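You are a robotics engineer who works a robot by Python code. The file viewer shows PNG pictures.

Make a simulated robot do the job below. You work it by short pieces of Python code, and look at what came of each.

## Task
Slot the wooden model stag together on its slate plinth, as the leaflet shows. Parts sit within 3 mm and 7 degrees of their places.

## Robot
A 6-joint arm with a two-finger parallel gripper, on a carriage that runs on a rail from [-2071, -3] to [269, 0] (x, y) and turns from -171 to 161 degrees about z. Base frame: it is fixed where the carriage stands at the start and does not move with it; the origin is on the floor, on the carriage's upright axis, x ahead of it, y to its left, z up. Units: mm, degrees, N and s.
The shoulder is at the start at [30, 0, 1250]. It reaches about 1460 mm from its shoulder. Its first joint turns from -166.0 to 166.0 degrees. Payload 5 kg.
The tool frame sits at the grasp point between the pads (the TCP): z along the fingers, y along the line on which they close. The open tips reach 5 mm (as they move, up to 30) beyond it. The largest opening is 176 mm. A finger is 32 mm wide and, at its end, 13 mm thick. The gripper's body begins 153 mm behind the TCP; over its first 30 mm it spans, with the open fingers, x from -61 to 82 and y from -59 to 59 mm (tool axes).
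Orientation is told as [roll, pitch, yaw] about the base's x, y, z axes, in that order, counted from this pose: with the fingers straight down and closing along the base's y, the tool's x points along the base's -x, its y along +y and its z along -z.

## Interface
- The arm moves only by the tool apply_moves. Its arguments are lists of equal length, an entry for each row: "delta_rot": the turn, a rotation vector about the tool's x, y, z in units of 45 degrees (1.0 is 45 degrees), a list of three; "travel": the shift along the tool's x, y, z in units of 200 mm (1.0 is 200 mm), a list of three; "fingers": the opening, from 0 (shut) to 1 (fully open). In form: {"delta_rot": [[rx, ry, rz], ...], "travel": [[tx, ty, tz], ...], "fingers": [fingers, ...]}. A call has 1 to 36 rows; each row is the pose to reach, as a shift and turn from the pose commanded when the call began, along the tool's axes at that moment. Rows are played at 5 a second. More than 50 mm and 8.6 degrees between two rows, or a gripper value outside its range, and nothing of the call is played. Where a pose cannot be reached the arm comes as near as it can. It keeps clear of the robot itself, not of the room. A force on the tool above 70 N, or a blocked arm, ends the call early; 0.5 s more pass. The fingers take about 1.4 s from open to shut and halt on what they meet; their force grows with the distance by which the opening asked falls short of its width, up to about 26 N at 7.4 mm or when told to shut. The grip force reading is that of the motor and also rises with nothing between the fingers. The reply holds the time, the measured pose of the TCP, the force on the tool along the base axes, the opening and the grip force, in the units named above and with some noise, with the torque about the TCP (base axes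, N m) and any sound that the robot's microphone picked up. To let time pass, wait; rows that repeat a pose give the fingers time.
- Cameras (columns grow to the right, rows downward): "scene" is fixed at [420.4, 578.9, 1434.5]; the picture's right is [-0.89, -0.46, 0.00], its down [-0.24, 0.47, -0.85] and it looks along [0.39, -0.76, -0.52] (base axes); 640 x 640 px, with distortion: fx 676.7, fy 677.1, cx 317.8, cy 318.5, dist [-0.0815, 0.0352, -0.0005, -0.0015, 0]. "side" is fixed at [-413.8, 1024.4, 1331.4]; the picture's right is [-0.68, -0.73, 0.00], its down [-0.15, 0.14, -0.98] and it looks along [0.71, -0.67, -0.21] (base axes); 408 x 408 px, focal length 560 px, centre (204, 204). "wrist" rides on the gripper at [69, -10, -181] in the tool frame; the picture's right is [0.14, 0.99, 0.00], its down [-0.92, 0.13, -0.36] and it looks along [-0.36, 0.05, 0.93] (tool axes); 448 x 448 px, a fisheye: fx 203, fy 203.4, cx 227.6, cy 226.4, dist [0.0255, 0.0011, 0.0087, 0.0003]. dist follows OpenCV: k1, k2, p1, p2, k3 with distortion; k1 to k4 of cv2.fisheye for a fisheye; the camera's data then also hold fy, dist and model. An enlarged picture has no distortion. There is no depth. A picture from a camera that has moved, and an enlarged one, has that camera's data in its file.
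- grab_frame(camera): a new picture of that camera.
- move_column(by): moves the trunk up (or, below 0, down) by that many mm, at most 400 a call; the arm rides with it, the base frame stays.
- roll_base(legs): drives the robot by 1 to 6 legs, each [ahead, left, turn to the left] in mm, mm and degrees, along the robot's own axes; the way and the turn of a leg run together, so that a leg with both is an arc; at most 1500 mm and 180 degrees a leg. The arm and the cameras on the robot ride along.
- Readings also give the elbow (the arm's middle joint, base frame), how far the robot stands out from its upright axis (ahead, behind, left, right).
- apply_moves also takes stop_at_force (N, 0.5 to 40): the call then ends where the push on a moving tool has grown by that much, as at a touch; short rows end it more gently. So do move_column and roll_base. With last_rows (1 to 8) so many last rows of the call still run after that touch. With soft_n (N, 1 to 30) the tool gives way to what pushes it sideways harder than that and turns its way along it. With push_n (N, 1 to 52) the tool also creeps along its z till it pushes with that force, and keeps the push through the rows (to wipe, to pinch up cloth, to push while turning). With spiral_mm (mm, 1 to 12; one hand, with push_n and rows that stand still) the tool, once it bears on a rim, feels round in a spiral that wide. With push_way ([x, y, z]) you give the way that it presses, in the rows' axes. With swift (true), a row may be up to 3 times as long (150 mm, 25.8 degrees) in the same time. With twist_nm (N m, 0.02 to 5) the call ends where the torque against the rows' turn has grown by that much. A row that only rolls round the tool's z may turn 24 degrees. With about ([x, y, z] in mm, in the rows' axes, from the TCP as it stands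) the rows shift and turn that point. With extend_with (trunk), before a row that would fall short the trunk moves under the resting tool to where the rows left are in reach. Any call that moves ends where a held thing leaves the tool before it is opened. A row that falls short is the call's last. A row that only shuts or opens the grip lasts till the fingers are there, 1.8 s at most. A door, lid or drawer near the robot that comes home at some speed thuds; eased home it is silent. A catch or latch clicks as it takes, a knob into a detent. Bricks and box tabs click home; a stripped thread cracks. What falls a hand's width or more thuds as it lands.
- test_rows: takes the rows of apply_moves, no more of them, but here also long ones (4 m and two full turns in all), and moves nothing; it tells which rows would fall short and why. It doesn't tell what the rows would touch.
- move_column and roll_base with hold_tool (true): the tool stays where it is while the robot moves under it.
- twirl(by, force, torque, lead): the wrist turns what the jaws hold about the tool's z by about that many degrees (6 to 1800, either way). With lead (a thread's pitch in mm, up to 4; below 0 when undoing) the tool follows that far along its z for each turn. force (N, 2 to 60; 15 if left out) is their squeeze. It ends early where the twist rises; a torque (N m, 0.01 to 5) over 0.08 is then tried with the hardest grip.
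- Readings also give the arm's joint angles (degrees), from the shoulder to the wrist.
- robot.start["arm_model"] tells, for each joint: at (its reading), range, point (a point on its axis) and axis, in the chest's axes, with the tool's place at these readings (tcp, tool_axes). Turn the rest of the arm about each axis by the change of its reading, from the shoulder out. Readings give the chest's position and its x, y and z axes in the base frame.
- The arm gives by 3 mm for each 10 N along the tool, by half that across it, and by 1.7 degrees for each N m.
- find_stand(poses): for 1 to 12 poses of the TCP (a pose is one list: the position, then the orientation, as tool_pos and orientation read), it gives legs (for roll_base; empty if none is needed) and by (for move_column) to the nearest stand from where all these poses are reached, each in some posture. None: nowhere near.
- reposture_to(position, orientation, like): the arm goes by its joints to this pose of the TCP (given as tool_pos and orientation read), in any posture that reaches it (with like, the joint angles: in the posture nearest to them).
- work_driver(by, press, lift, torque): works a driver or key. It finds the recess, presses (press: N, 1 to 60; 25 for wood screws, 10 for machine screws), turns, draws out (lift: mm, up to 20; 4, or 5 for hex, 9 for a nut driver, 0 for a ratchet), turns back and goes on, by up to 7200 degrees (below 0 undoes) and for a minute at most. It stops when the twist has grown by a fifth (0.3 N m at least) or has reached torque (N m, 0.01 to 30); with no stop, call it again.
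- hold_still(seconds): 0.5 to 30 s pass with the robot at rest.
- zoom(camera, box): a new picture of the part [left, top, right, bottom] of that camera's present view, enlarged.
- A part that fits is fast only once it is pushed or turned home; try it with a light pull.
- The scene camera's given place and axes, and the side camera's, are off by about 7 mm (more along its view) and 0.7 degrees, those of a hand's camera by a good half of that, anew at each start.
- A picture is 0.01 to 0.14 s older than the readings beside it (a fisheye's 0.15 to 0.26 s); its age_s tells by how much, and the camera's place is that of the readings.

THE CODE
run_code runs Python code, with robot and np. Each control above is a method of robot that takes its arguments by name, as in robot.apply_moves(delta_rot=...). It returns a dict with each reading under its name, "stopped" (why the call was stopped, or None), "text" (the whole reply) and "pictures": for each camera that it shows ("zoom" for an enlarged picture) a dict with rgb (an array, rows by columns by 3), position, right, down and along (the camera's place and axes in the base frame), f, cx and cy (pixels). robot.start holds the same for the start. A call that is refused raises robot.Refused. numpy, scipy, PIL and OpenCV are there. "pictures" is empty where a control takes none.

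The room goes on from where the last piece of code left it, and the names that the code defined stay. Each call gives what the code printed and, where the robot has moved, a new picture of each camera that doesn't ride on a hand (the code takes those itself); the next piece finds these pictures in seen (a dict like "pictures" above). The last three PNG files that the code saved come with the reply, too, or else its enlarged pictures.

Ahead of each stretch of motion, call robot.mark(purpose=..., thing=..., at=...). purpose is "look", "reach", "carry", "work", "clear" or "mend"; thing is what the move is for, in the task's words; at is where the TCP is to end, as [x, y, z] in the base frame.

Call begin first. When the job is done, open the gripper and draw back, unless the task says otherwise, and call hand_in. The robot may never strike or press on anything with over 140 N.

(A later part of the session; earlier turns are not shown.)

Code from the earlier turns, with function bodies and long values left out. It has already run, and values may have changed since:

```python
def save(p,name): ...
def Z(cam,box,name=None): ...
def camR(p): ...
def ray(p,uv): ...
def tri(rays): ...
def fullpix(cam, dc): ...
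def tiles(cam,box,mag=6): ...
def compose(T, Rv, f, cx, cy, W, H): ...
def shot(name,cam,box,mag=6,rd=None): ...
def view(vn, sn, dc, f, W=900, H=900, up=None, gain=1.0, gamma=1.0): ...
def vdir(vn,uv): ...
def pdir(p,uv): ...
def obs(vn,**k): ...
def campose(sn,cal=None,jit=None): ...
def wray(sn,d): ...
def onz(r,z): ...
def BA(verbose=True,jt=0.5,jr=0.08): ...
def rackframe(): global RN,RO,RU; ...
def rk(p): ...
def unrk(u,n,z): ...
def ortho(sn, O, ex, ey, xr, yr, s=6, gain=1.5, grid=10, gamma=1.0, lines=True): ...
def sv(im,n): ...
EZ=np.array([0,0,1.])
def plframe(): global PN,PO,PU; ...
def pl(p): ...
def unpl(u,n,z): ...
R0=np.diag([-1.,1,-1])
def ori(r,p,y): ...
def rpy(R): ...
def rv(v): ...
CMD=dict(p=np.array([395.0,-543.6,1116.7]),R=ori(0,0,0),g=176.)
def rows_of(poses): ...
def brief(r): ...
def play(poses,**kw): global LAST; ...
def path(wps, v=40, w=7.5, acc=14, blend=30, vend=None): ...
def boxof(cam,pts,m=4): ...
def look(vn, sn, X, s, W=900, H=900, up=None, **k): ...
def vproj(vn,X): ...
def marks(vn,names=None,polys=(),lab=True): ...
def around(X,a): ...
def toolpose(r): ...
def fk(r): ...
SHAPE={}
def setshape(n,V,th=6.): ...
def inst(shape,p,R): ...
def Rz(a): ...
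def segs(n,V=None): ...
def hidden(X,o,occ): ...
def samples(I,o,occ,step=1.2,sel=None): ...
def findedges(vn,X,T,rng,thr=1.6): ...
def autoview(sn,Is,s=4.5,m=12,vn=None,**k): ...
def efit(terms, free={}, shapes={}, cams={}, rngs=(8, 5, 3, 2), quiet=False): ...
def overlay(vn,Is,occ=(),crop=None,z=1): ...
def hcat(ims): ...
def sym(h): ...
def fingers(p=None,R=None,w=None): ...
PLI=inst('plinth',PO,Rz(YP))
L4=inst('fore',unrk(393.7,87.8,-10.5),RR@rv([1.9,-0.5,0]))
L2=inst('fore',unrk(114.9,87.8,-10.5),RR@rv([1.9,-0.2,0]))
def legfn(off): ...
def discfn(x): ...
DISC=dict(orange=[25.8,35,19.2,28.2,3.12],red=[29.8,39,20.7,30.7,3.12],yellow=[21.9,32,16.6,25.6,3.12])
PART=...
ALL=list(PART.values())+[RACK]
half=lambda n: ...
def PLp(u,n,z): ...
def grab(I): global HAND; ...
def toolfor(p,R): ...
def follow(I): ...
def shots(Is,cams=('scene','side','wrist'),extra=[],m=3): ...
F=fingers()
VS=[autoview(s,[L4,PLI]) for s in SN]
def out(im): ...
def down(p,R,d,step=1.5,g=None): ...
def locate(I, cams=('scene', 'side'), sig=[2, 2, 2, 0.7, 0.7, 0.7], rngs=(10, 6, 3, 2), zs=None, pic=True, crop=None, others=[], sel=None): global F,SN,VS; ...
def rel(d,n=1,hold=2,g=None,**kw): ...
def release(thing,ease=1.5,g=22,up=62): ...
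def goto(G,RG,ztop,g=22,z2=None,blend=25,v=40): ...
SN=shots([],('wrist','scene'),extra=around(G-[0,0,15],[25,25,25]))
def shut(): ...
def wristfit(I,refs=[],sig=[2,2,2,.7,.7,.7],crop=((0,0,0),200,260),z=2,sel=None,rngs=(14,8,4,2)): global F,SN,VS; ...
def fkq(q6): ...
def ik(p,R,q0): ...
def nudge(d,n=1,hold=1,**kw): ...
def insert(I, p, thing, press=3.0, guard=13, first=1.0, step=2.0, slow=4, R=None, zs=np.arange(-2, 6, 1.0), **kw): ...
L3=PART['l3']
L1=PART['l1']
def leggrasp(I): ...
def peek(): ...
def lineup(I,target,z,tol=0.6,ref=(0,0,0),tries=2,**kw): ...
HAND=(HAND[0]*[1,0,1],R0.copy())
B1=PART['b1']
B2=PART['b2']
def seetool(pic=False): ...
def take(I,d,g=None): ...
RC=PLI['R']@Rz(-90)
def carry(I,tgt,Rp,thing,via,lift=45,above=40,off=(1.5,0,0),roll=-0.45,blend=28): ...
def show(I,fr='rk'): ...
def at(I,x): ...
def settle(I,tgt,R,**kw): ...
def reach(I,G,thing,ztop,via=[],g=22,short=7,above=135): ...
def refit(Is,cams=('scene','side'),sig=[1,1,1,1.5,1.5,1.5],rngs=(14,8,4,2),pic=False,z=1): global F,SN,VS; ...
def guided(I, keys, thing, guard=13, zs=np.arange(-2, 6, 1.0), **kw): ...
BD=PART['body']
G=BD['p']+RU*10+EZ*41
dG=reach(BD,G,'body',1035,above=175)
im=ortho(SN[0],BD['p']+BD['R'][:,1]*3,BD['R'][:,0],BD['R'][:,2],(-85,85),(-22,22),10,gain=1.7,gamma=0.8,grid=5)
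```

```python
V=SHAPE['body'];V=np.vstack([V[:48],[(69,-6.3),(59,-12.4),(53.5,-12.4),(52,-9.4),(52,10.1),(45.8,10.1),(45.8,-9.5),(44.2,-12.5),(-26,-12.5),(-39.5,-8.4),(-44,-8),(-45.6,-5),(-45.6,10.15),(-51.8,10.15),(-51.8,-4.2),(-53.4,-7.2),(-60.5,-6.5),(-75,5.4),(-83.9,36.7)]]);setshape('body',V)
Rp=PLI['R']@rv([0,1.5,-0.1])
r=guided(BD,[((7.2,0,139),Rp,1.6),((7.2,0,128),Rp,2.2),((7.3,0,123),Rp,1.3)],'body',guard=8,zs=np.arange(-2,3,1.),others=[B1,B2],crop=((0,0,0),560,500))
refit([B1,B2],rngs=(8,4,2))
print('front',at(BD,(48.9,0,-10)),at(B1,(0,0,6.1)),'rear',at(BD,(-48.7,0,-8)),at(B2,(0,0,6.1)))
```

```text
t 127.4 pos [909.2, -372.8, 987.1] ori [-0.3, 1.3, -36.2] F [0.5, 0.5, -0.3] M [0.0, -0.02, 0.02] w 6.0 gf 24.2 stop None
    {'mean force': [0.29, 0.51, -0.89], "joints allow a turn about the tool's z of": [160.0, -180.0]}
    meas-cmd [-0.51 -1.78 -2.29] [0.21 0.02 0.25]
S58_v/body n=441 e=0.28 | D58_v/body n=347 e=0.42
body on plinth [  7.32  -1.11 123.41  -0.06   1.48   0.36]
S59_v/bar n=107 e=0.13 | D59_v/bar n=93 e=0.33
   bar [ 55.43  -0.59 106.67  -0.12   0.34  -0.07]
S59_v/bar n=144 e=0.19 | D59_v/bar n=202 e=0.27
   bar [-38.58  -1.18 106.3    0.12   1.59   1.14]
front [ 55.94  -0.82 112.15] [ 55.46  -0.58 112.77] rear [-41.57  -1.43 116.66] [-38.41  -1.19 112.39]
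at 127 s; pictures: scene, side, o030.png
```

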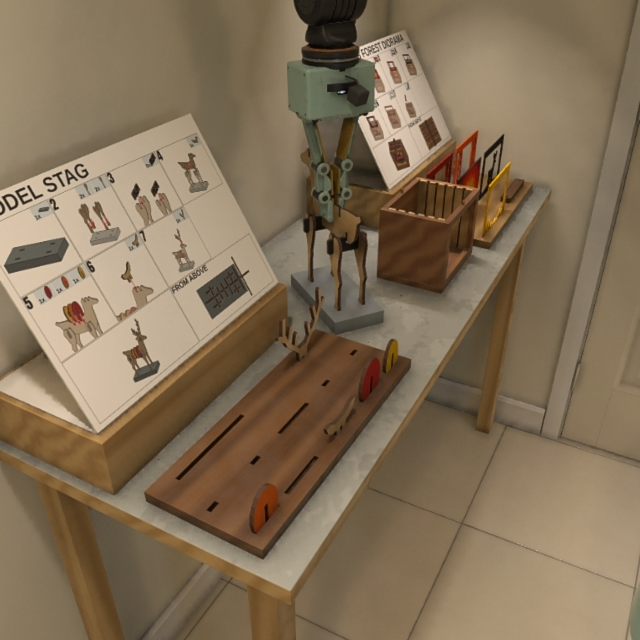

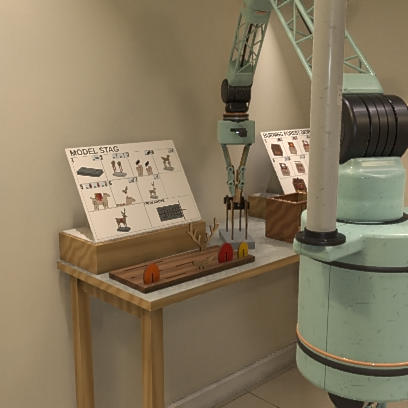

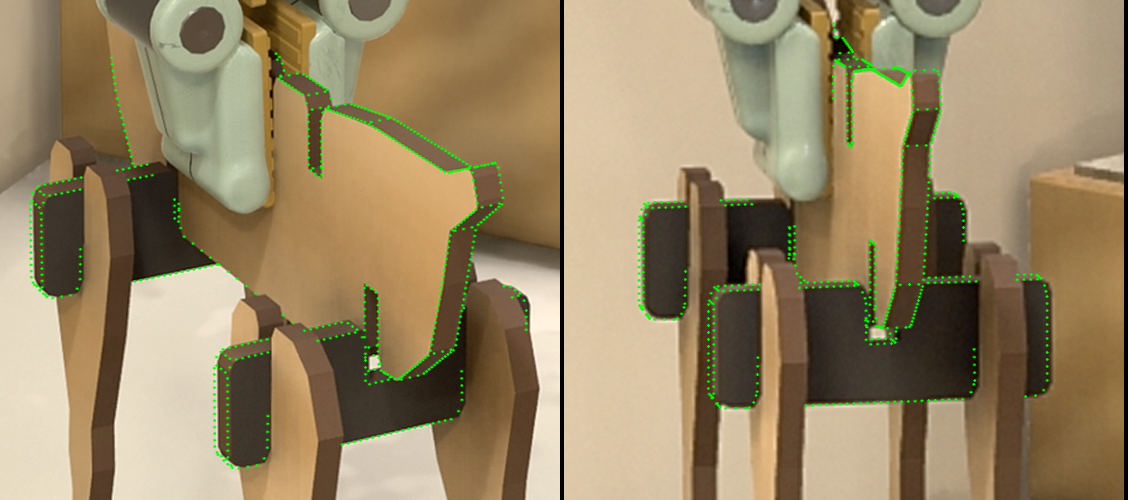

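```python
Rl=PLI['R']@rv([0,0,0.2])
r=guided(BD,[((10.0,-0.3,121.5),None,1.2),((10.1,-0.2,115),None,1.1),((7.0,0,107),Rl,2),((6.8,0,102.5),Rl,1.6),((6.8,0,99.7),Rl,1.4)],'body',guard=13,others=[B1,B2],crop=((0,0,0),560,500))
refit([B1,B2],sig=[3,1,1,1.5,1.5,1.5],rngs=(12,8,4,2))
print('front',at(BD,(48.9,0,10.1)),at(B1,(0,0,6.1)),'rear',at(BD,(-48.7,0,10.1)),at(B2,(0,0,6.1)))
```

```text
t 132.0 pos [909.8, -370.4, 967.6] ori [-0.3, -0.1, -36.5] F [-0.3, 0.0, 5.5] M [-0.01, 0.01, 0.03] w 6.0 gf 24.6 stop None
    {'mean force': [0.19, -0.58, 5.22], "joints allow a turn about the tool's z of": [160.0, -180.0]}
    meas-cmd [ 0.71 -1.12  1.6 ] [0.2  0.12 0.12]
S60_v/body n=420 e=0.27 | D60_v/body n=358 e=0.35
body on plinth [  6.01   1.33 102.21  -0.12   0.05  -0.02]
S61_v/bar n=84 e=0.21 | D61_v/bar n=94 e=0.46
   bar [ 54.81   1.1  106.39  -0.26   0.48  -0.35]
S61_v/bar n=141 e=0.21 | D61_v/bar n=193 e=0.32
   bar [-42.94   1.36 106.54  -0.08   0.22  -0.2 ]
front [ 54.92   1.34 112.26] [ 54.86   1.13 112.49] rear [-42.68   1.37 112.36] [-42.92   1.37 112.64]
at 132 s; pictures: scene, side, o031.png
```

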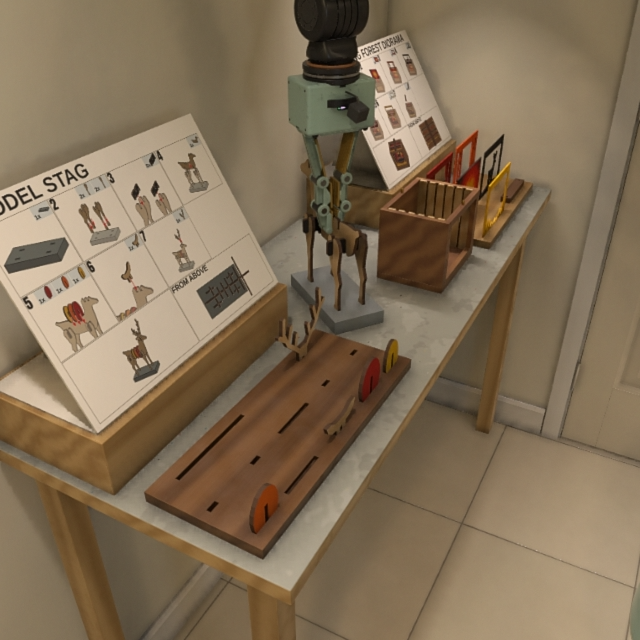

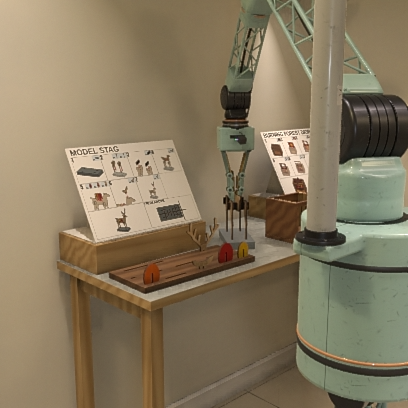

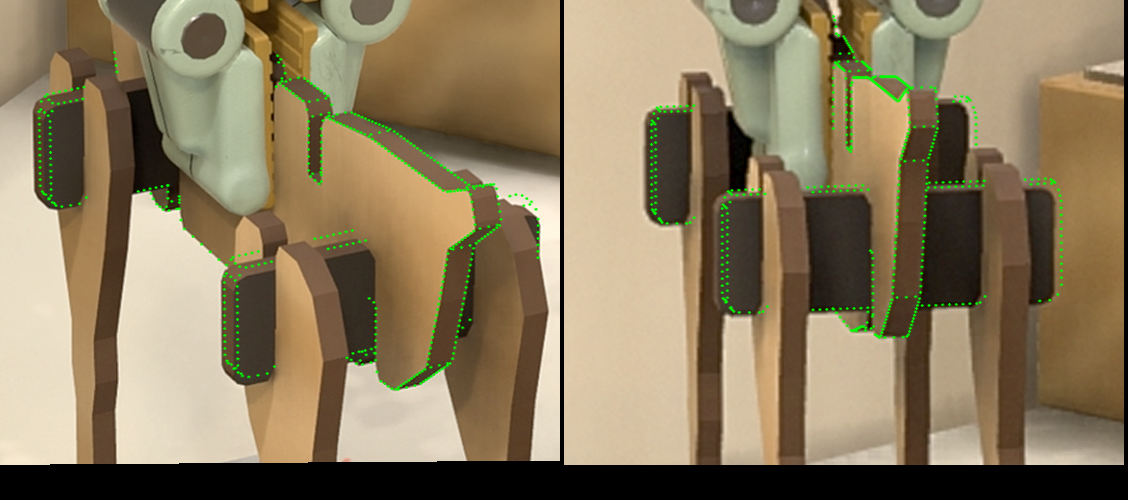

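```python
def release(thing,ease=1.2,g=22,up=62,shift=(0,0,0),shift2=(0,0,0)):
    robot.mark(purpose='clear',thing=thing,at=(CMD['p']+EZ*up).tolist())
    p=CMD['p']+EZ*ease+PLI['R']@np.array(shift,float);q=p+PLI['R']@np.array(shift2,float)
    return play([(p,CMD['R'],CMD['g']),(p,CMD['R'],g),(q,CMD['R'],g)])
CMD['p']=CMD['p']+[0.3,-0.9,-0.6]
release('body',shift=(0.6,-1.1,0),g=20)
YE,OR,RE,EA,AN=[PART[k] for k in('yellow','orange','red','ears','ant')]
print({k:SHAPE[k][[0,1,2,3,10]].tolist() for k in DISC})
G=YE['p']+RU*22+EZ*62
dG=reach(YE,G,'yellow disc',1085,via=[(unrk(430,40,235),0.9)],g=20,above=130)
refit([BD],sig=[3,2,1,1.5,1.5,1.5],pic=True,z=0.7);peek()
```

```text
t 132.9 pos [909.1, -370.3, 965.4] ori [-0.3, -0.1, -36.5] F [0.0, 0.0, -0.3] M [-0.03, -0.01, -0.06] w 20.1 gf 0.1 stop None
    {'mean force': [0.08, 0.14, 0.19], "joints allow a turn about the tool's z of": [160.0, -180.0]}
    meas-cmd [-0.12  1.12 -1.2 ] [0.2  0.12 0.12]
{'orange': [[4.522757301056331, 53.81127080563928], [13.02276062387278, 49.61081889153988], [19.95202681997275, 41.71655155624936], [24.474784121029085, 31.080633947381287], [3.200324114023783, 28.389015772011792]], 'red': [[5.181486130469625, 59.05265591407745], [14.919494693483298, 54.43661106223221], [22.857992008171916, 45.7612844932407], [28.03947813864154, 34.07304862550743], [3.021778778126354, 30.622654924931705]], 'yellow': [[3.8105016553117834, 48.540014802912026], [10.971902229289725, 44.64657494144423], [16.80992946638424, 37.32930152685424], [20.620431121696022, 27.470765724395783], [3.072778206583423, 25.886775078600753]]}
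t 137.0 pos [718.3, -226.8, 886.4] ori [0.0, -0.1, -91.2] F [0.0, -0.2, 0.3] M [0.01, 0.03, -0.01] w 20.1 gf 0.1 stop None
    {"joints allow a turn about the tool's z of": [110.0, -240.0]}
    meas-cmd [-0.75  1.59  0.53] [-0.1   0.    0.22]
seen-reading [-0.26  0.15  1.35] seen-cmd [-1.01  1.74  1.88] span 35.67482593337117
tool-goal in rack axes [-1.72 -1.05  8.88]
S63_v/body n=769 e=0.22 | D63_v/body n=108 e=0.43
   body [  6.54   0.28 102.17   0.02  -0.02   0.  ]
at 137 s; pictures: scene, side, o032.png, o033.png
```

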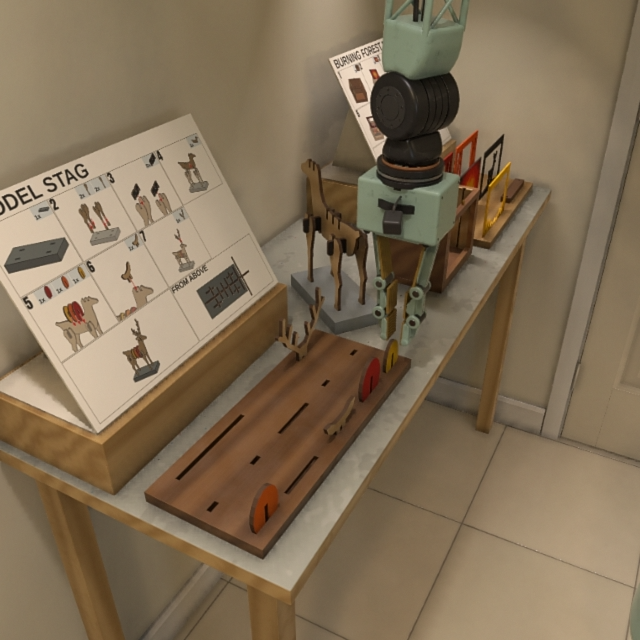

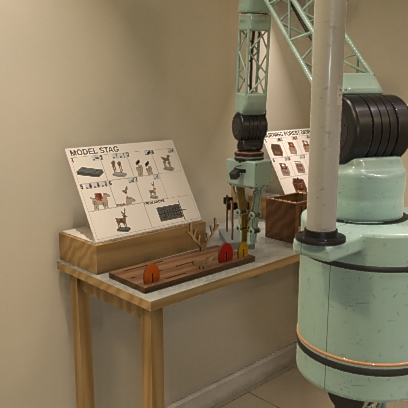

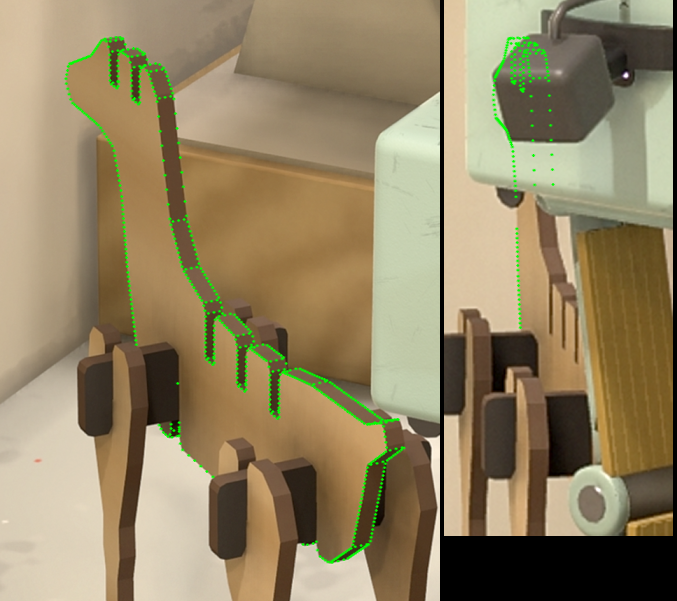

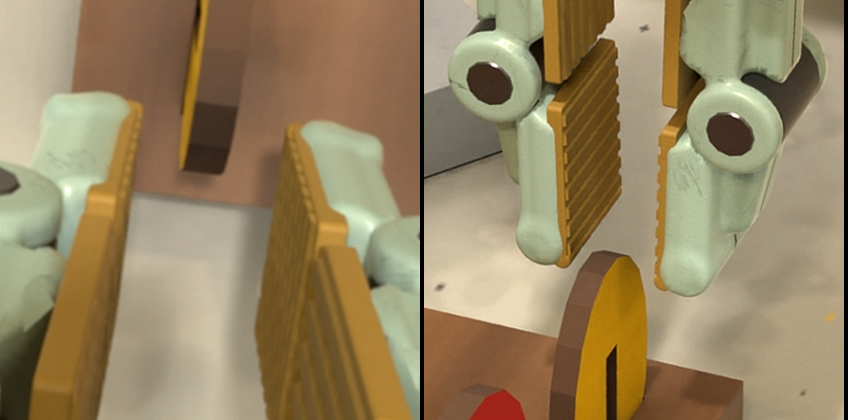

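```python
take(YE,dG)
locate(YE,crop=((10,0,35),330,330));print(show(YE),rk(seetool())-rk(YE['p']));grab(YE)
```

```text
t 138.9 pos [719.3, -228.8, 877.9] ori [0.1, -0.1, -91.2] F [-0.6, 0.1, 0.0] M [0.02, 0.01, -0.01] w 6.1 gf 23.5 stop None
    {'mean force': [0.29, -0.09, -0.13], "joints allow a turn about the tool's z of": [110.0, -250.0]}
    meas-cmd [-0.77  1.33  0.92] [-0.1  -0.1   0.22]
S65_v/yellow n=189 e=0.12 | D65_v/yellow n=205 e=0.26
yellow on plinth [-231.42   20.5    -8.41   -0.08    0.56   35.55]
seen-reading [ 0.08 -0.31  2.51] seen-cmd [-0.68  1.02  3.43] span 35.604563211092696
[387.7   21.57  -0.29  -0.5    0.08   0.45] [23.02  0.61 63.36]
at 139 s; pictures: scene, side, o034.png
```

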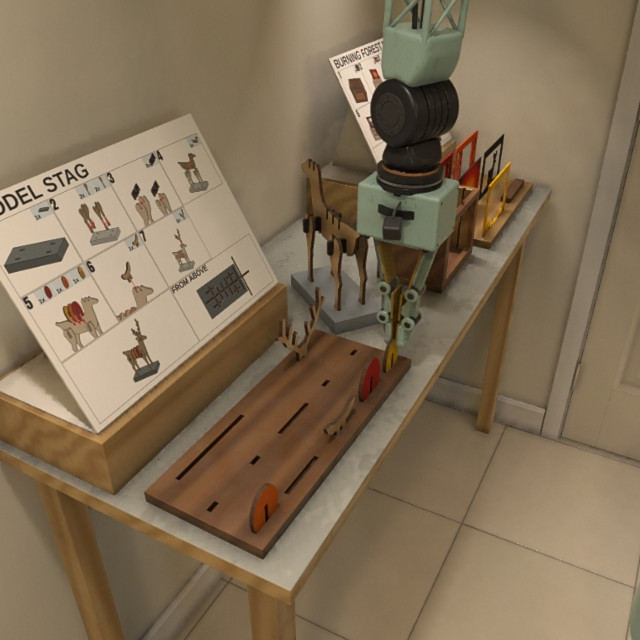

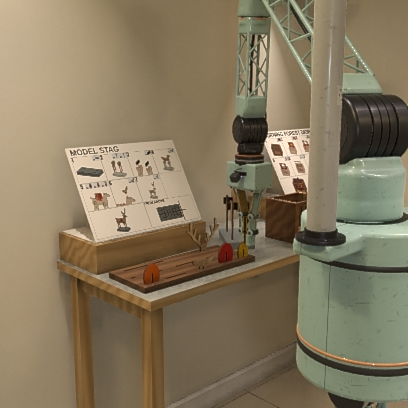

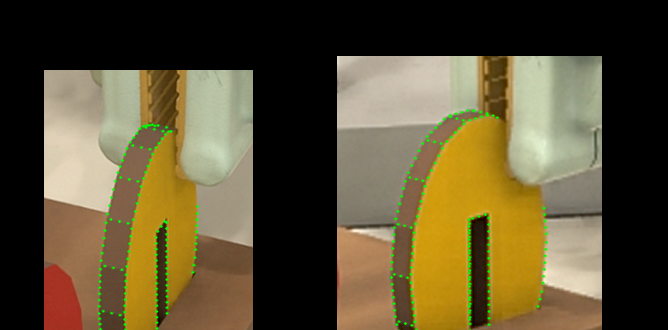

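```python
HAND=(HAND[0]*[1,0,1],R0.copy())
r=carry(YE,(-16.35,0.25,166),RC,'yellow disc',[(unrk(440,70,262),0.6)],lift=130,off=(0,-0.5,0),roll=-0.1,above=32,blend=35)
def hoverfit(I,crop=((0,0,5),380,480),z=1.1):
    global SN,VS,F
    refs=[BD,B1,B2];SN=shots([I,BD],('scene','side'));SN+=shots([I,PLI]+refs,('wrist',));F=fingers()
    VS=[autoview(s,[I,BD]) for s in SN[:2]]+[autoview(SN[2],[I,PLI]+refs)];C={SN[2]:[.8,.8,.8,.15,.15,.15]}
    efit([(v,I,ALL+F,None) for v in VS[:2]],[(I,[2,2,2,1,1,1])],rngs=(16,10,5,2),quiet=True)
    efit([(v,BD,ALL+F,None) for v in VS[:2]],[([BD,B1,B2],[2,1,.3,.5,.3,.5])],rngs=(8,4,2),quiet=True);print('fixed',show(I,'pl'),show(BD,'pl'))
    efit([(VS[2],J,ALL+F,None) for J in [PLI,BD]],cams=C,rngs=(14,8,4,2),quiet=True)
    efit([(v,J,ALL+F,None) for v in VS for J in(I,BD)]+[(VS[2],PLI,ALL+F,None)],[(I,[2,2,2,1,1,1]),([BD,B1,B2],[2,1,.3,.5,.3,.5])],cams=C,rngs=(6,4,2));print('all',show(I,'pl'),show(BD,'pl'))
    out(hcat([overlay(v,[I,BD],ALL+F,crop=(I['p']+I['R']@np.array(crop[0],float),crop[1],crop[2]),z=z) for v in VS]))
B1.update(p=PLp(55.45,0.25,106.45),R=RC.copy());B2.update(p=PLp(-42.2,0.25,106.45),R=RC.copy())
for I in(L1,L3): I['R']=PLI['R'].copy()
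hoverfit(YE);print(at(YE,(0,0,26)),at(YE,(0,0,-14)),at(BD,(-22.85,0,42)))
```

```text
t 142.9 pos [865.9, -368.3, 1051.0] ori [0.2, -0.2, -126.3] F [-0.3, 0.0, -0.5] M [-0.01, 0.01, 0.02] w 6.1 gf 24.1 stop None
    {"joints allow a turn about the tool's z of": [70.0, -270.0]}
    meas-cmd [ 0.26  1.31 -0.6 ] [-0.19 -0.05  0.21]
fixed [-17.5    1.41 164.8   -0.11  -0.04   0.01] [  6.51   0.29 102.17   0.01  -0.03  -0.  ]
S67_v/yellow n=294 e=0.23 | S67_v/body n=743 e=0.22 | D67_v/yellow n=297 e=0.49 | D67_v/body n=606 e=0.35 | W68_v/yellow n=178 e=0.42 | W68_v/body n=808 e=0.27 | W68_v/plinth n=123 e=0.37
all [-17.44   1.39 164.72  -0.08   0.17   0.35] [  6.43   0.31 102.2   -0.    -0.02  -0.01]
[-17.36   1.43 190.72] [-17.48   1.38 150.72] [-16.44   0.32 144.19]
at 143 s; pictures: scene, side, o035.png
```

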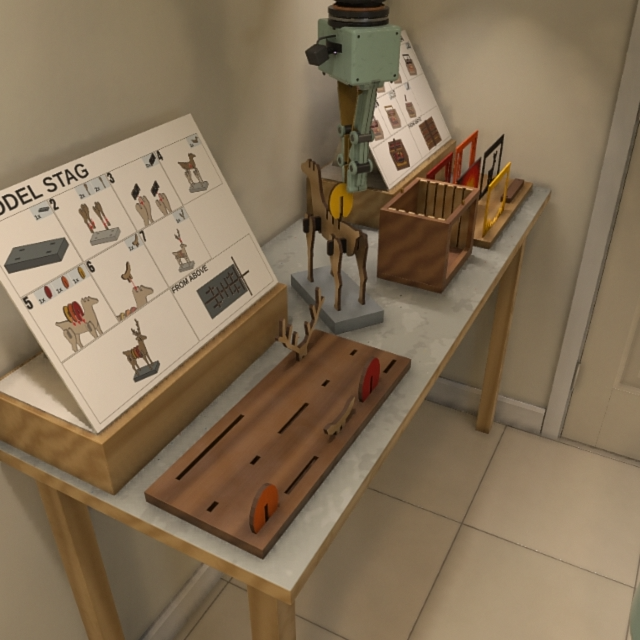

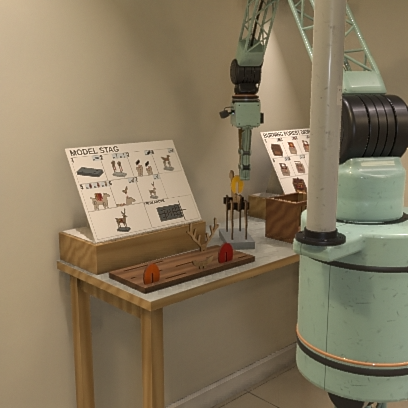

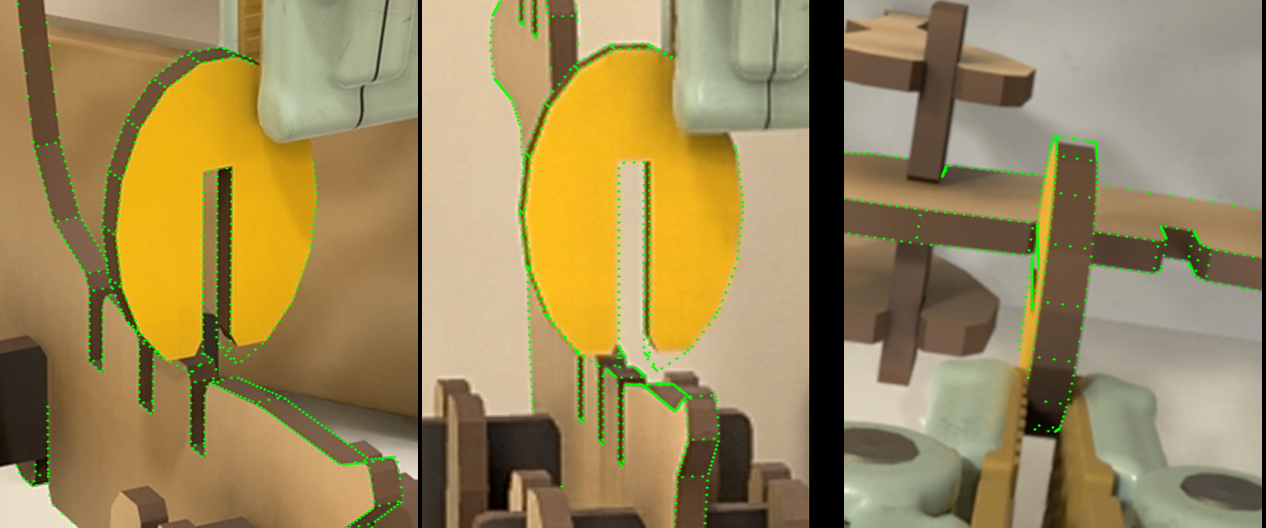

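```python
for n in DISC:
    h=SHAPE[n][:11].copy();h[8]=(4.7,h[7,1]);h[9]=(h[10,0],h[7,1]+3);setshape(n,sym(h))
def seat(I,bx,zslot,zbot,thing,zh,press=2.2,tol=0.9,crop=((0,0,15),420,420)):
    t=at(BD,(bx,0,zbot+10));ok=lineup(I,t[:2],zh,tol=tol)
    if ok:
        z=at(BD,(bx,0,zbot))[2]-zslot;print('seat z',z)
        return insert(I,PLp(t[0],t[1],z),thing,first=1.0,slow=3,step=2.4,press=press,guard=10,crop=crop,others=[BD])
r=seat(YE,-22.87,25.89,27.27,'yellow disc',160)
```

```text
t 143.8 pos [866.1, -370.5, 1046.5] ori [0.2, -0.1, -126.3] F [-0.2, -0.3, 0.0] M [-0.01, -0.02, 0.0] w 6.1 gf 24.2 stop None
    {"joints allow a turn about the tool's z of": [70.0, -270.0]}
    meas-cmd [ 0.3   0.56 -0.38] [-0.1  -0.11  0.21]
S69_v/yellow n=290 e=0.19 | D69_v/yellow n=297 e=0.45
yellow on plinth [-16.36  -1.31 161.39   0.14   0.39   0.19]
t 144.5 pos [866.9, -368.8, 1046.5] ori [0.2, -0.1, -126.3] F [0.7, -0.1, 0.7] M [0.03, 0.01, -0.03] w 6.1 gf 24.0 stop None
    {"joints allow a turn about the tool's z of": [70.0, -270.0]}
    meas-cmd [0.21 0.89 1.01] [-0.1  -0.11  0.21]
S70_v/yellow n=290 e=0.17 | D70_v/yellow n=301 e=0.51
yellow on plinth [-16.95   0.19 160.34  -0.     0.35   0.22]
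seat z 103.57458113430401
t 150.7 pos [867.5, -368.1, 990.2] ori [0.3, 0.1, -126.2] F [0.1, 0.2, 5.8] M [0.11, -0.12, 0.0] w 6.1 gf 24.7 stop None
    {'mean force': [-0.14, -0.27, 4.76], "joints allow a turn about the tool's z of": [70.0, -270.0]}
    meas-cmd [0.29 1.79 3.68] [-0.   -0.31  0.31]
S71_v/yellow n=109 e=0.13 | D71_v/yellow n=108 e=0.38
yellow on plinth [-16.62   1.15 103.02   0.37   0.29   0.29]
at 151 s; pictures: scene, side, o036.png
```

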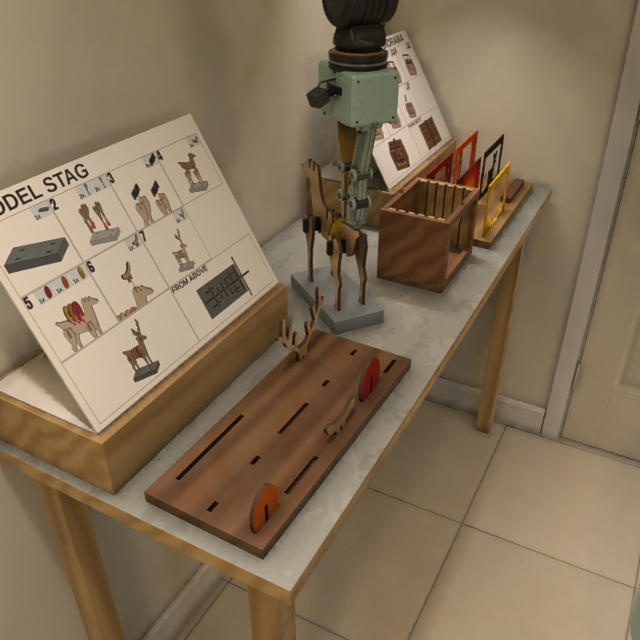

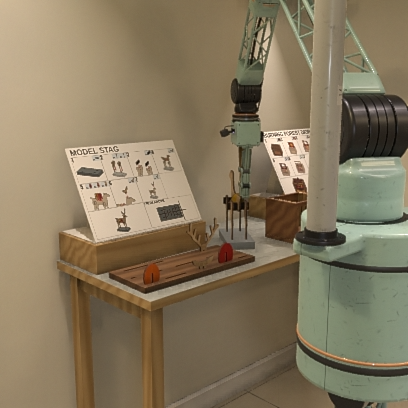

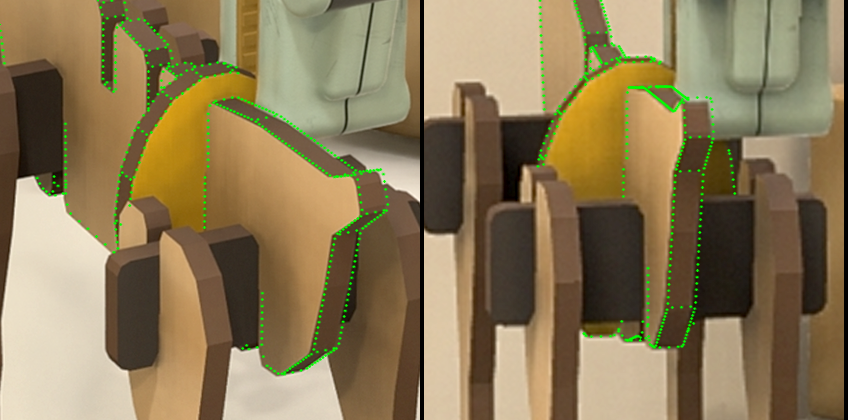

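```python
CMD['p']=CMD['p']+[0.2,1.0,0.8]
release('yellow disc',shift=(0,-0.6,0),g=13)
G=OR['p']+RU*22+EZ*70
dG=reach(OR,G,'orange disc',1065,via=[(unrk(380,90,240),0.5)],g=20,above=110)
peek()
```

```text
t 151.6 pos [866.9, -369.9, 989.0] ori [0.2, -0.1, -126.5] F [-0.4, 0.2, -0.3] M [-0.01, 0.0, -0.02] w 12.7 gf 0.1 stop None
    {'mean force': [0.35, 0.21, -0.23], "joints allow a turn about the tool's z of": [70.0, -270.0]}
    meas-cmd [-0.16 -0.52  0.48] [-0.1  -0.11  0.01]
t 156.9 pos [726.1, 122.0, 893.5] ori [0.0, -0.1, -91.7] F [0.6, 0.0, 0.6] M [-0.02, -0.05, -0.03] w 18.8 gf 0.1 stop None
    {"joints allow a turn about the tool's z of": [80.0, -290.0]}
    meas-cmd [-0.94 -0.32 -0.39] [-0.1   0.   -0.28]
seen-reading [-0.02 -1.7   0.73] seen-cmd [-0.97 -2.02  0.34] span 35.49510851741044
tool-goal in rack axes [ 2.04 -0.92  7.34]
at 157 s; pictures: scene, side, o037.png
```

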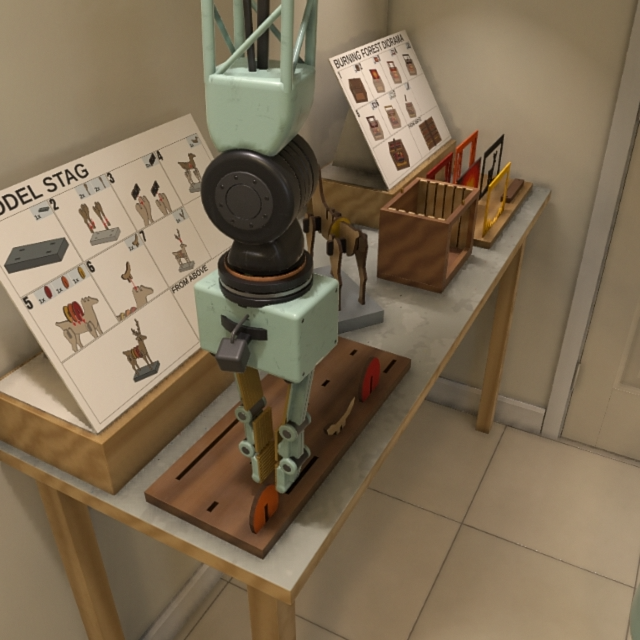

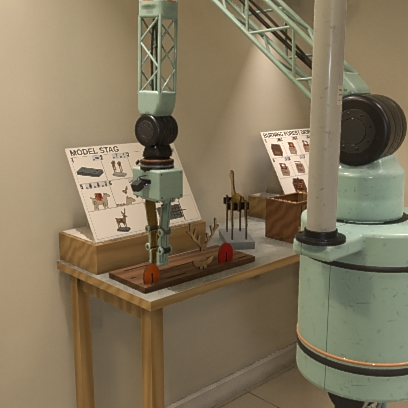

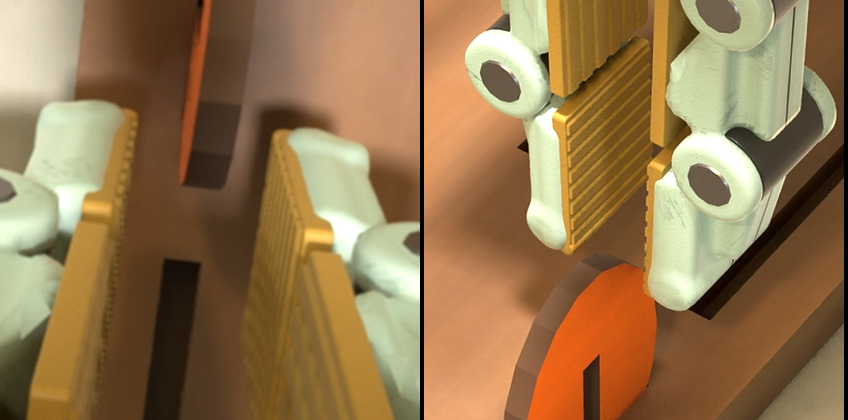

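```python
def takecheck(I,dG,ztop):
    global HAND
    take(I,dG);locate(I,pic=False);d=rk(seetool())-rk(I['p']);print('in rack',show(I),'tool rel',d);grab(I);HAND=(HAND[0]*[1,0,1],R0@rv([0,show(I)[4],0]))
    assert 19.5<d[0]<26 and d[2]<ztop
takecheck(OR,dG,74.5)
r=carry(OR,(6.45,0.25,166),RC,'orange disc',[(unrk(330,70,275),0.5)],lift=70,off=(0.8,-0.5,0),roll=-0.1,above=32,blend=35)
YE.update(p=PLp(-16.4,0.3,103.1),R=RC.copy())
hoverfit(OR);print(at(OR,(0,0,28)),at(OR,(0,0,-11)),at(BD,(0,0,42)))
```

```text
t 158.7 pos [727.6, 124.4, 885.7] ori [0.1, 0.0, -91.7] F [0.6, 0.9, 0.4] M [0.02, 0.0, 0.0] w 5.9 gf 23.8 stop None
    {'mean force': [0.12, -0.14, -0.12], "joints allow a turn about the tool's z of": [90.0, -300.0]}
    meas-cmd [-0.41  0.06 -0.85] [-0.   -0.1  -0.28]
S74_v/orange n=192 e=0.12 | D74_v/orange n=223 e=0.29
orange on plinth [-433.59  307.2    -8.47    0.56    0.43   35.29]
seen-reading [ 1.46 -2.16 -1.33] seen-cmd [ 1.05 -2.1  -2.18] span 35.562247740725326
in rack [36.89 20.98 -0.43 -0.18  0.64  0.2 ] tool rel [22.35  2.8  67.46]
t 164.4 pos [886.5, -379.5, 1061.1] ori [-0.2, -1.0, -126.6] F [0.7, 0.6, -0.8] M [0.02, 0.0, 0.0] w 5.9 gf 24.1 stop None
    {"joints allow a turn about the tool's z of": [70.0, -270.0]}
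    meas-cmd [-0.83  0.46 -0.44] [-0.07  0.36 -0.09]
fixed [  5.84   0.51 164.87  -0.56   1.39   0.44] [  6.69   0.44 102.13   0.03  -0.02  -0.28]
S76_v/orange n=311 e=0.35 | S76_v/body n=647 e=0.24 | D76_v/orange n=317 e=0.49 | D76_v/body n=475 e=0.39 | W77_v/orange n=205 e=0.36 | W77_v/body n=800 e=0.28 | W77_v/plinth n=123 e=0.38
all [  6.02   0.42 164.91  -1.13   0.21   0.06] [  6.66   0.45 102.14   0.02  -0.01  -0.29]
[  6.12   0.97 192.9 ] [  5.98   0.2  153.91] [  6.65   0.44 144.14]
at 164 s; pictures: scene, side, o038.png
```

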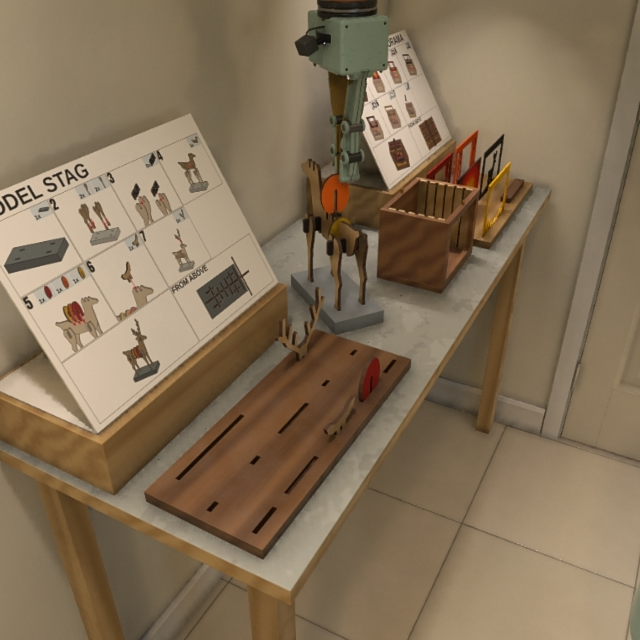

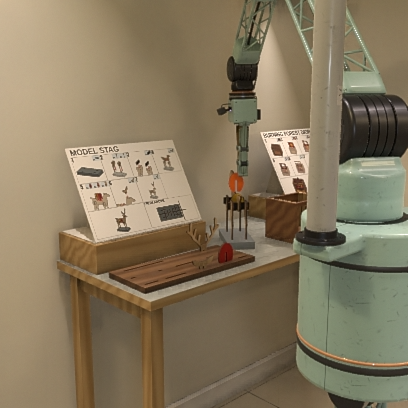

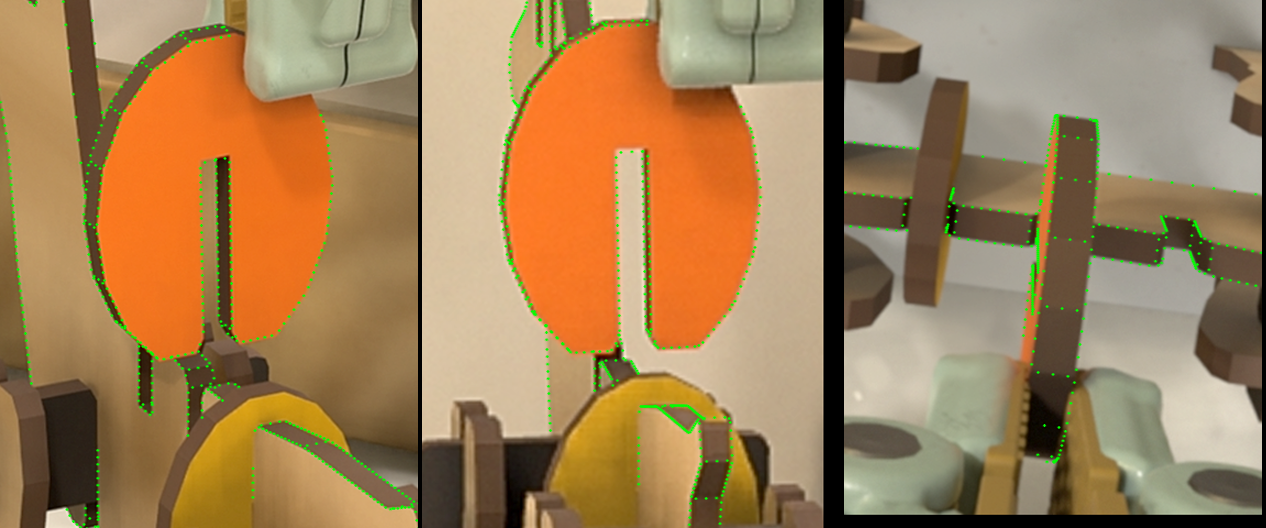

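```python
def reshape(I):
    n=I['shape'];efit([(v,I,ALL+F,None) for v in VS],[(I,[1,1,1,1,1,1])],shapes={n:(half(n),sym,0.6)},rngs=(5,3,2));print(show(I,'pl'));print(SHAPE[n][:len(SHAPE[n])//2].T)
reshape(OR)
s=show(OR,'pl')
if abs(s[3])>0.5: settle(OR,(6.6,0.4,159.5),PLI['R']@rv([0,s[4],s[5]])@Rz(-90))
r=seat(OR,0,SHAPE['orange'][10,1],27.0,'orange disc',158,press=2.0)
```

```text
S76_v/orange n=314 e=0.17 | D76_v/orange n=322 e=0.31 | W77_v/orange n=210 e=0.39
[  6.     0.43 164.91  -1.2    0.11  -0.22]
[[  4.44  12.88  19.83  24.29  25.87  24.24  19.75  12.86   4.77   3.19   3.26]
 [ 54.27  50.1   41.91  31.33  19.06   6.49  -4.11 -11.98 -12.07  -9.14  28.96]]
t 165.6 pos [885.9, -381.9, 1056.8] ori [-0.1, 0.7, -126.6] F [0.7, -0.2, 0.7] M [-0.02, 0.0, 0.01] w 5.9 gf 24.9 stop None
    {"joints allow a turn about the tool's z of": [70.0, -270.0]}
    meas-cmd [-1.03 -0.37  1.11] [ 0.27 -0.02 -0.09]
S78_v/orange n=317 e=0.19 | D78_v/orange n=323 e=0.28
orange on plinth [  6.84   0.34 160.02   0.4    0.03  -0.35]
seat z 100.18696604551344
t 172.1 pos [886.1, -381.3, 995.4] ori [0.0, 0.8, -126.7] F [-0.9, 0.1, 7.3] M [0.15, -0.1, 0.0] w 5.9 gf 23.8 stop None
    {'mean force': [0.3, -0.55, 7.14], "joints allow a turn about the tool's z of": [70.0, -270.0]}
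    meas-cmd [-0.79  0.05  1.54] [ 0.29 -0.16 -0.19]
S79_v/orange n=155 e=0.18 | D79_v/orange n=109 e=0.40
orange on plinth [  6.39   1.   100.13   0.67   0.31  -0.81]
at 172 s; pictures: scene, side, o039.png
```

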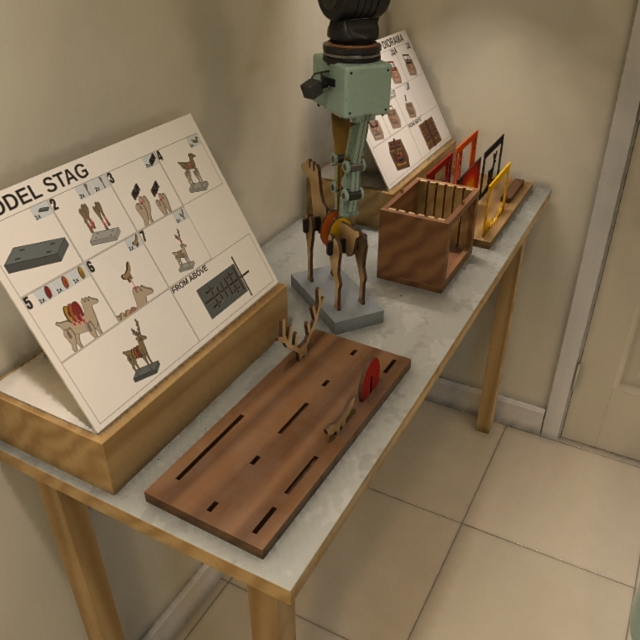

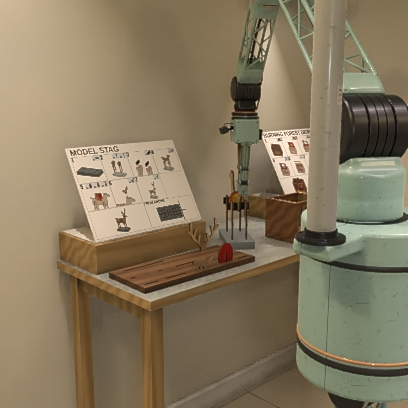

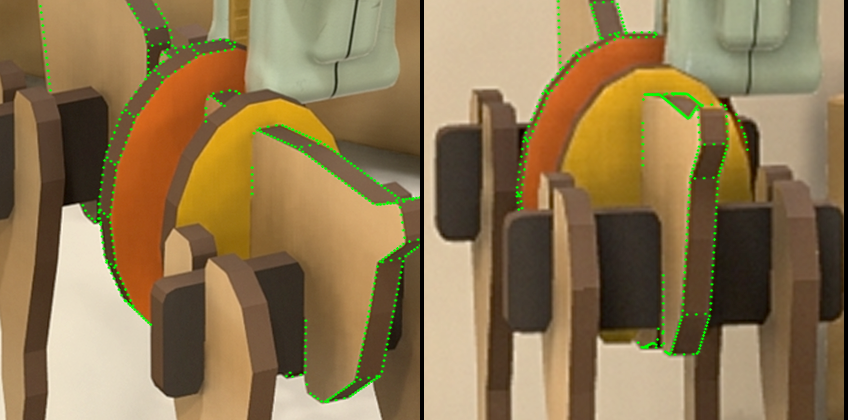

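```python
CMD['p']=CMD['p']+[-0.7,0,-0.3]
release('orange disc',ease=1.7,shift=(0,-0.4,0),g=12.5,shift2=(1.0,0,0))
G=RE['p']+RU*22.5+EZ*74.5
dG=reach(RE,G,'red disc',1065,via=[(unrk(400,60,235),0.7)],g=20,above=110)
refit([BD,OR,YE],rngs=(10,5,2),pic=True,z=0.7);peek()
```

```text
t 173.0 pos [884.8, -382.3, 994.4] ori [-0.1, 0.4, -126.8] F [-0.1, 0.4, -1.0] M [-0.01, 0.0, -0.02] w 11.9 gf 0.2 stop None
    {"joints allow a turn about the tool's z of": [70.0, -270.0]}
    meas-cmd [-1.96 -0.03 -0.86] [ 0.03  0.16 -0.29]
t 176.9 pos [721.6, -154.9, 899.5] ori [-0.1, 0.1, -91.4] F [1.0, -0.4, 0.0] M [0.02, 0.0, -0.03] w 18.8 gf 0.1 stop None
    {"joints allow a turn about the tool's z of": [100.0, -250.0]}
    meas-cmd [ 0.76 -0.18  0.69] [0.1  0.1  0.02]
seen-reading [ 0.62 -1.99  1.2 ] seen-cmd [ 1.38 -2.17  1.89] span 35.89618033940528
tool-goal in rack axes [2.14 1.43 8.89]
S81_v/body n=409 e=0.20 | D81_v/body n=74 e=0.40
   body [  7.15   0.2  101.92   0.01  -0.1   -0.06]
S81_v/orange n=146 e=0.14 | D81_v/orange n=2 e=0.49
   orange [  6.28   0.33 100.38  -0.06   0.22  -0.73]
S81_v/yellow n=71 e=0.25
   yellow [-16.32   0.18 103.49  -0.81  -0.67  -0.36]
at 177 s; pictures: scene, side, o040.png, o041.png
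```

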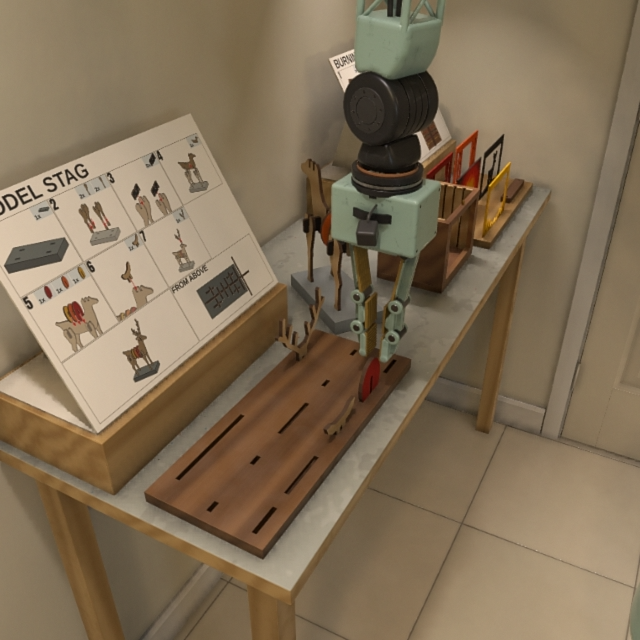

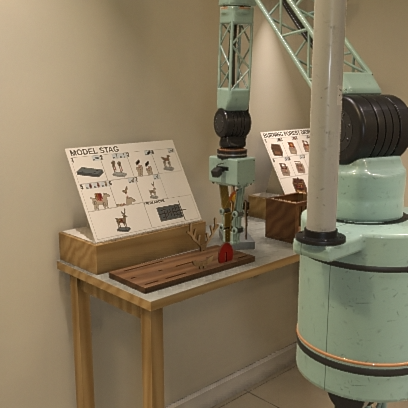

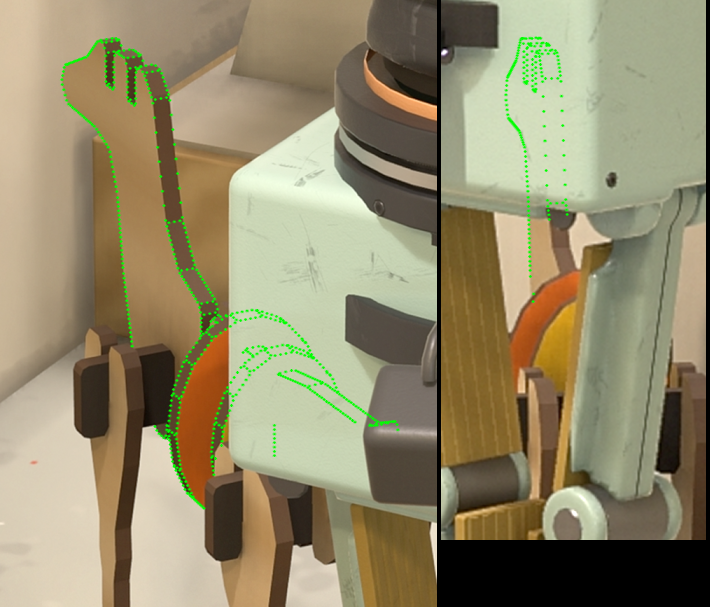

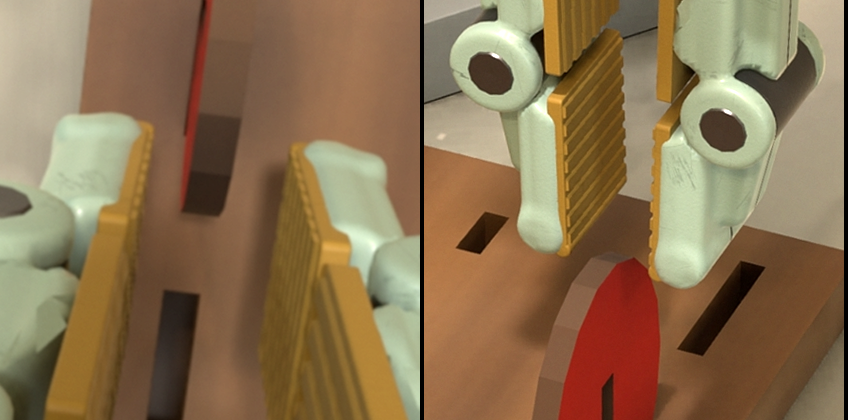

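```python
BD.update(p=PLp(6.6,0.3,102.15),R=PLI['R'].copy());YE.update(p=PLp(-16.3,0.3,103.1),R=RC.copy());OR.update(p=PLp(6.6,0.3,100.15),R=RC.copy())
takecheck(RE,dG,79);HAND=(HAND[0],R0.copy())
r=carry(RE,(29.4,0.3,167),RC,'red disc',[(unrk(420,70,282),0.6)],lift=130,off=(1.0,-0.6,0),roll=0.0,above=32,blend=35)
hoverfit(RE);reshape(RE);print(at(RE,(0,0,30)),at(RE,(0,0,-12)),at(BD,(22.85,0,42)))
```

```text
t 178.7 pos [718.8, -152.3, 889.8] ori [0.0, 0.1, -91.4] F [0.4, -0.5, 0.4] M [-0.01, 0.03, 0.0] w 6.2 gf 24.1 stop None
    {'mean force': [-0.38, -0.23, -0.07], "joints allow a turn about the tool's z of": [110.0, -260.0]}
    meas-cmd [-0.66  0.24 -0.12] [ 0.1  -0.    0.02]
S83_v/red n=190 e=0.14 | D83_v/red n=200 e=0.34
red on plinth [-274.21   81.02   -8.06    0.5    -0.78   34.88]
seen-reading [-0.34  0.56 -0.5 ] seen-cmd [-1.    0.81 -0.62] span 34.862463543869104
in rack [313.59  21.35   0.05   0.93   0.23  -0.21] tool rel [19.81 -1.87 71.91]
t 183.3 pos [906.3, -394.3, 1064.5] ori [-0.4, -0.2, -126.5] F [1.0, -0.1, -0.4] M [-0.01, 0.04, 0.0] w 6.2 gf 24.6 stop None
    {"joints allow a turn about the tool's z of": [70.0, -270.0]}
    meas-cmd [ 1.09  0.42 -0.7 ] [0.09 0.49 0.01]
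fixed [ 31.28  -0.09 165.6   -0.36  -0.41  -0.34] [  6.68   0.4  102.17   0.04  -0.04  -0.04]
S85_v/red n=281 e=0.19 | S85_v/body n=576 e=0.24 | D85_v/red n=287 e=0.42 | D85_v/body n=354 e=0.43 | W86_v/red n=171 e=0.37 | W86_v/body n=755 e=0.25 | W86_v/plinth n=121 e=0.40
all [ 31.02  -0.   165.69  -0.37  -0.32  -0.17] [  6.86   0.32 102.11   0.03  -0.04  -0.06]
S85_v/red n=282 e=0.17 | D85_v/red n=288 e=0.31 | W86_v/red n=153 e=0.34
[ 31.03   0.03 165.62  -0.29  -0.29  -0.12]
[[  5.37  14.91  23.07  28.01  29.83  27.98  22.85  14.91   4.78   3.22   3.29]
 [ 58.99  54.58  45.49  34.18  20.72   7.31  -4.12 -12.76 -12.82 -10.    30.8 ]]
[ 30.87   0.18 195.62] [ 31.09  -0.03 153.62] [ 29.68   0.28 144.12]
at 183 s; pictures: scene, side, o042.png
```

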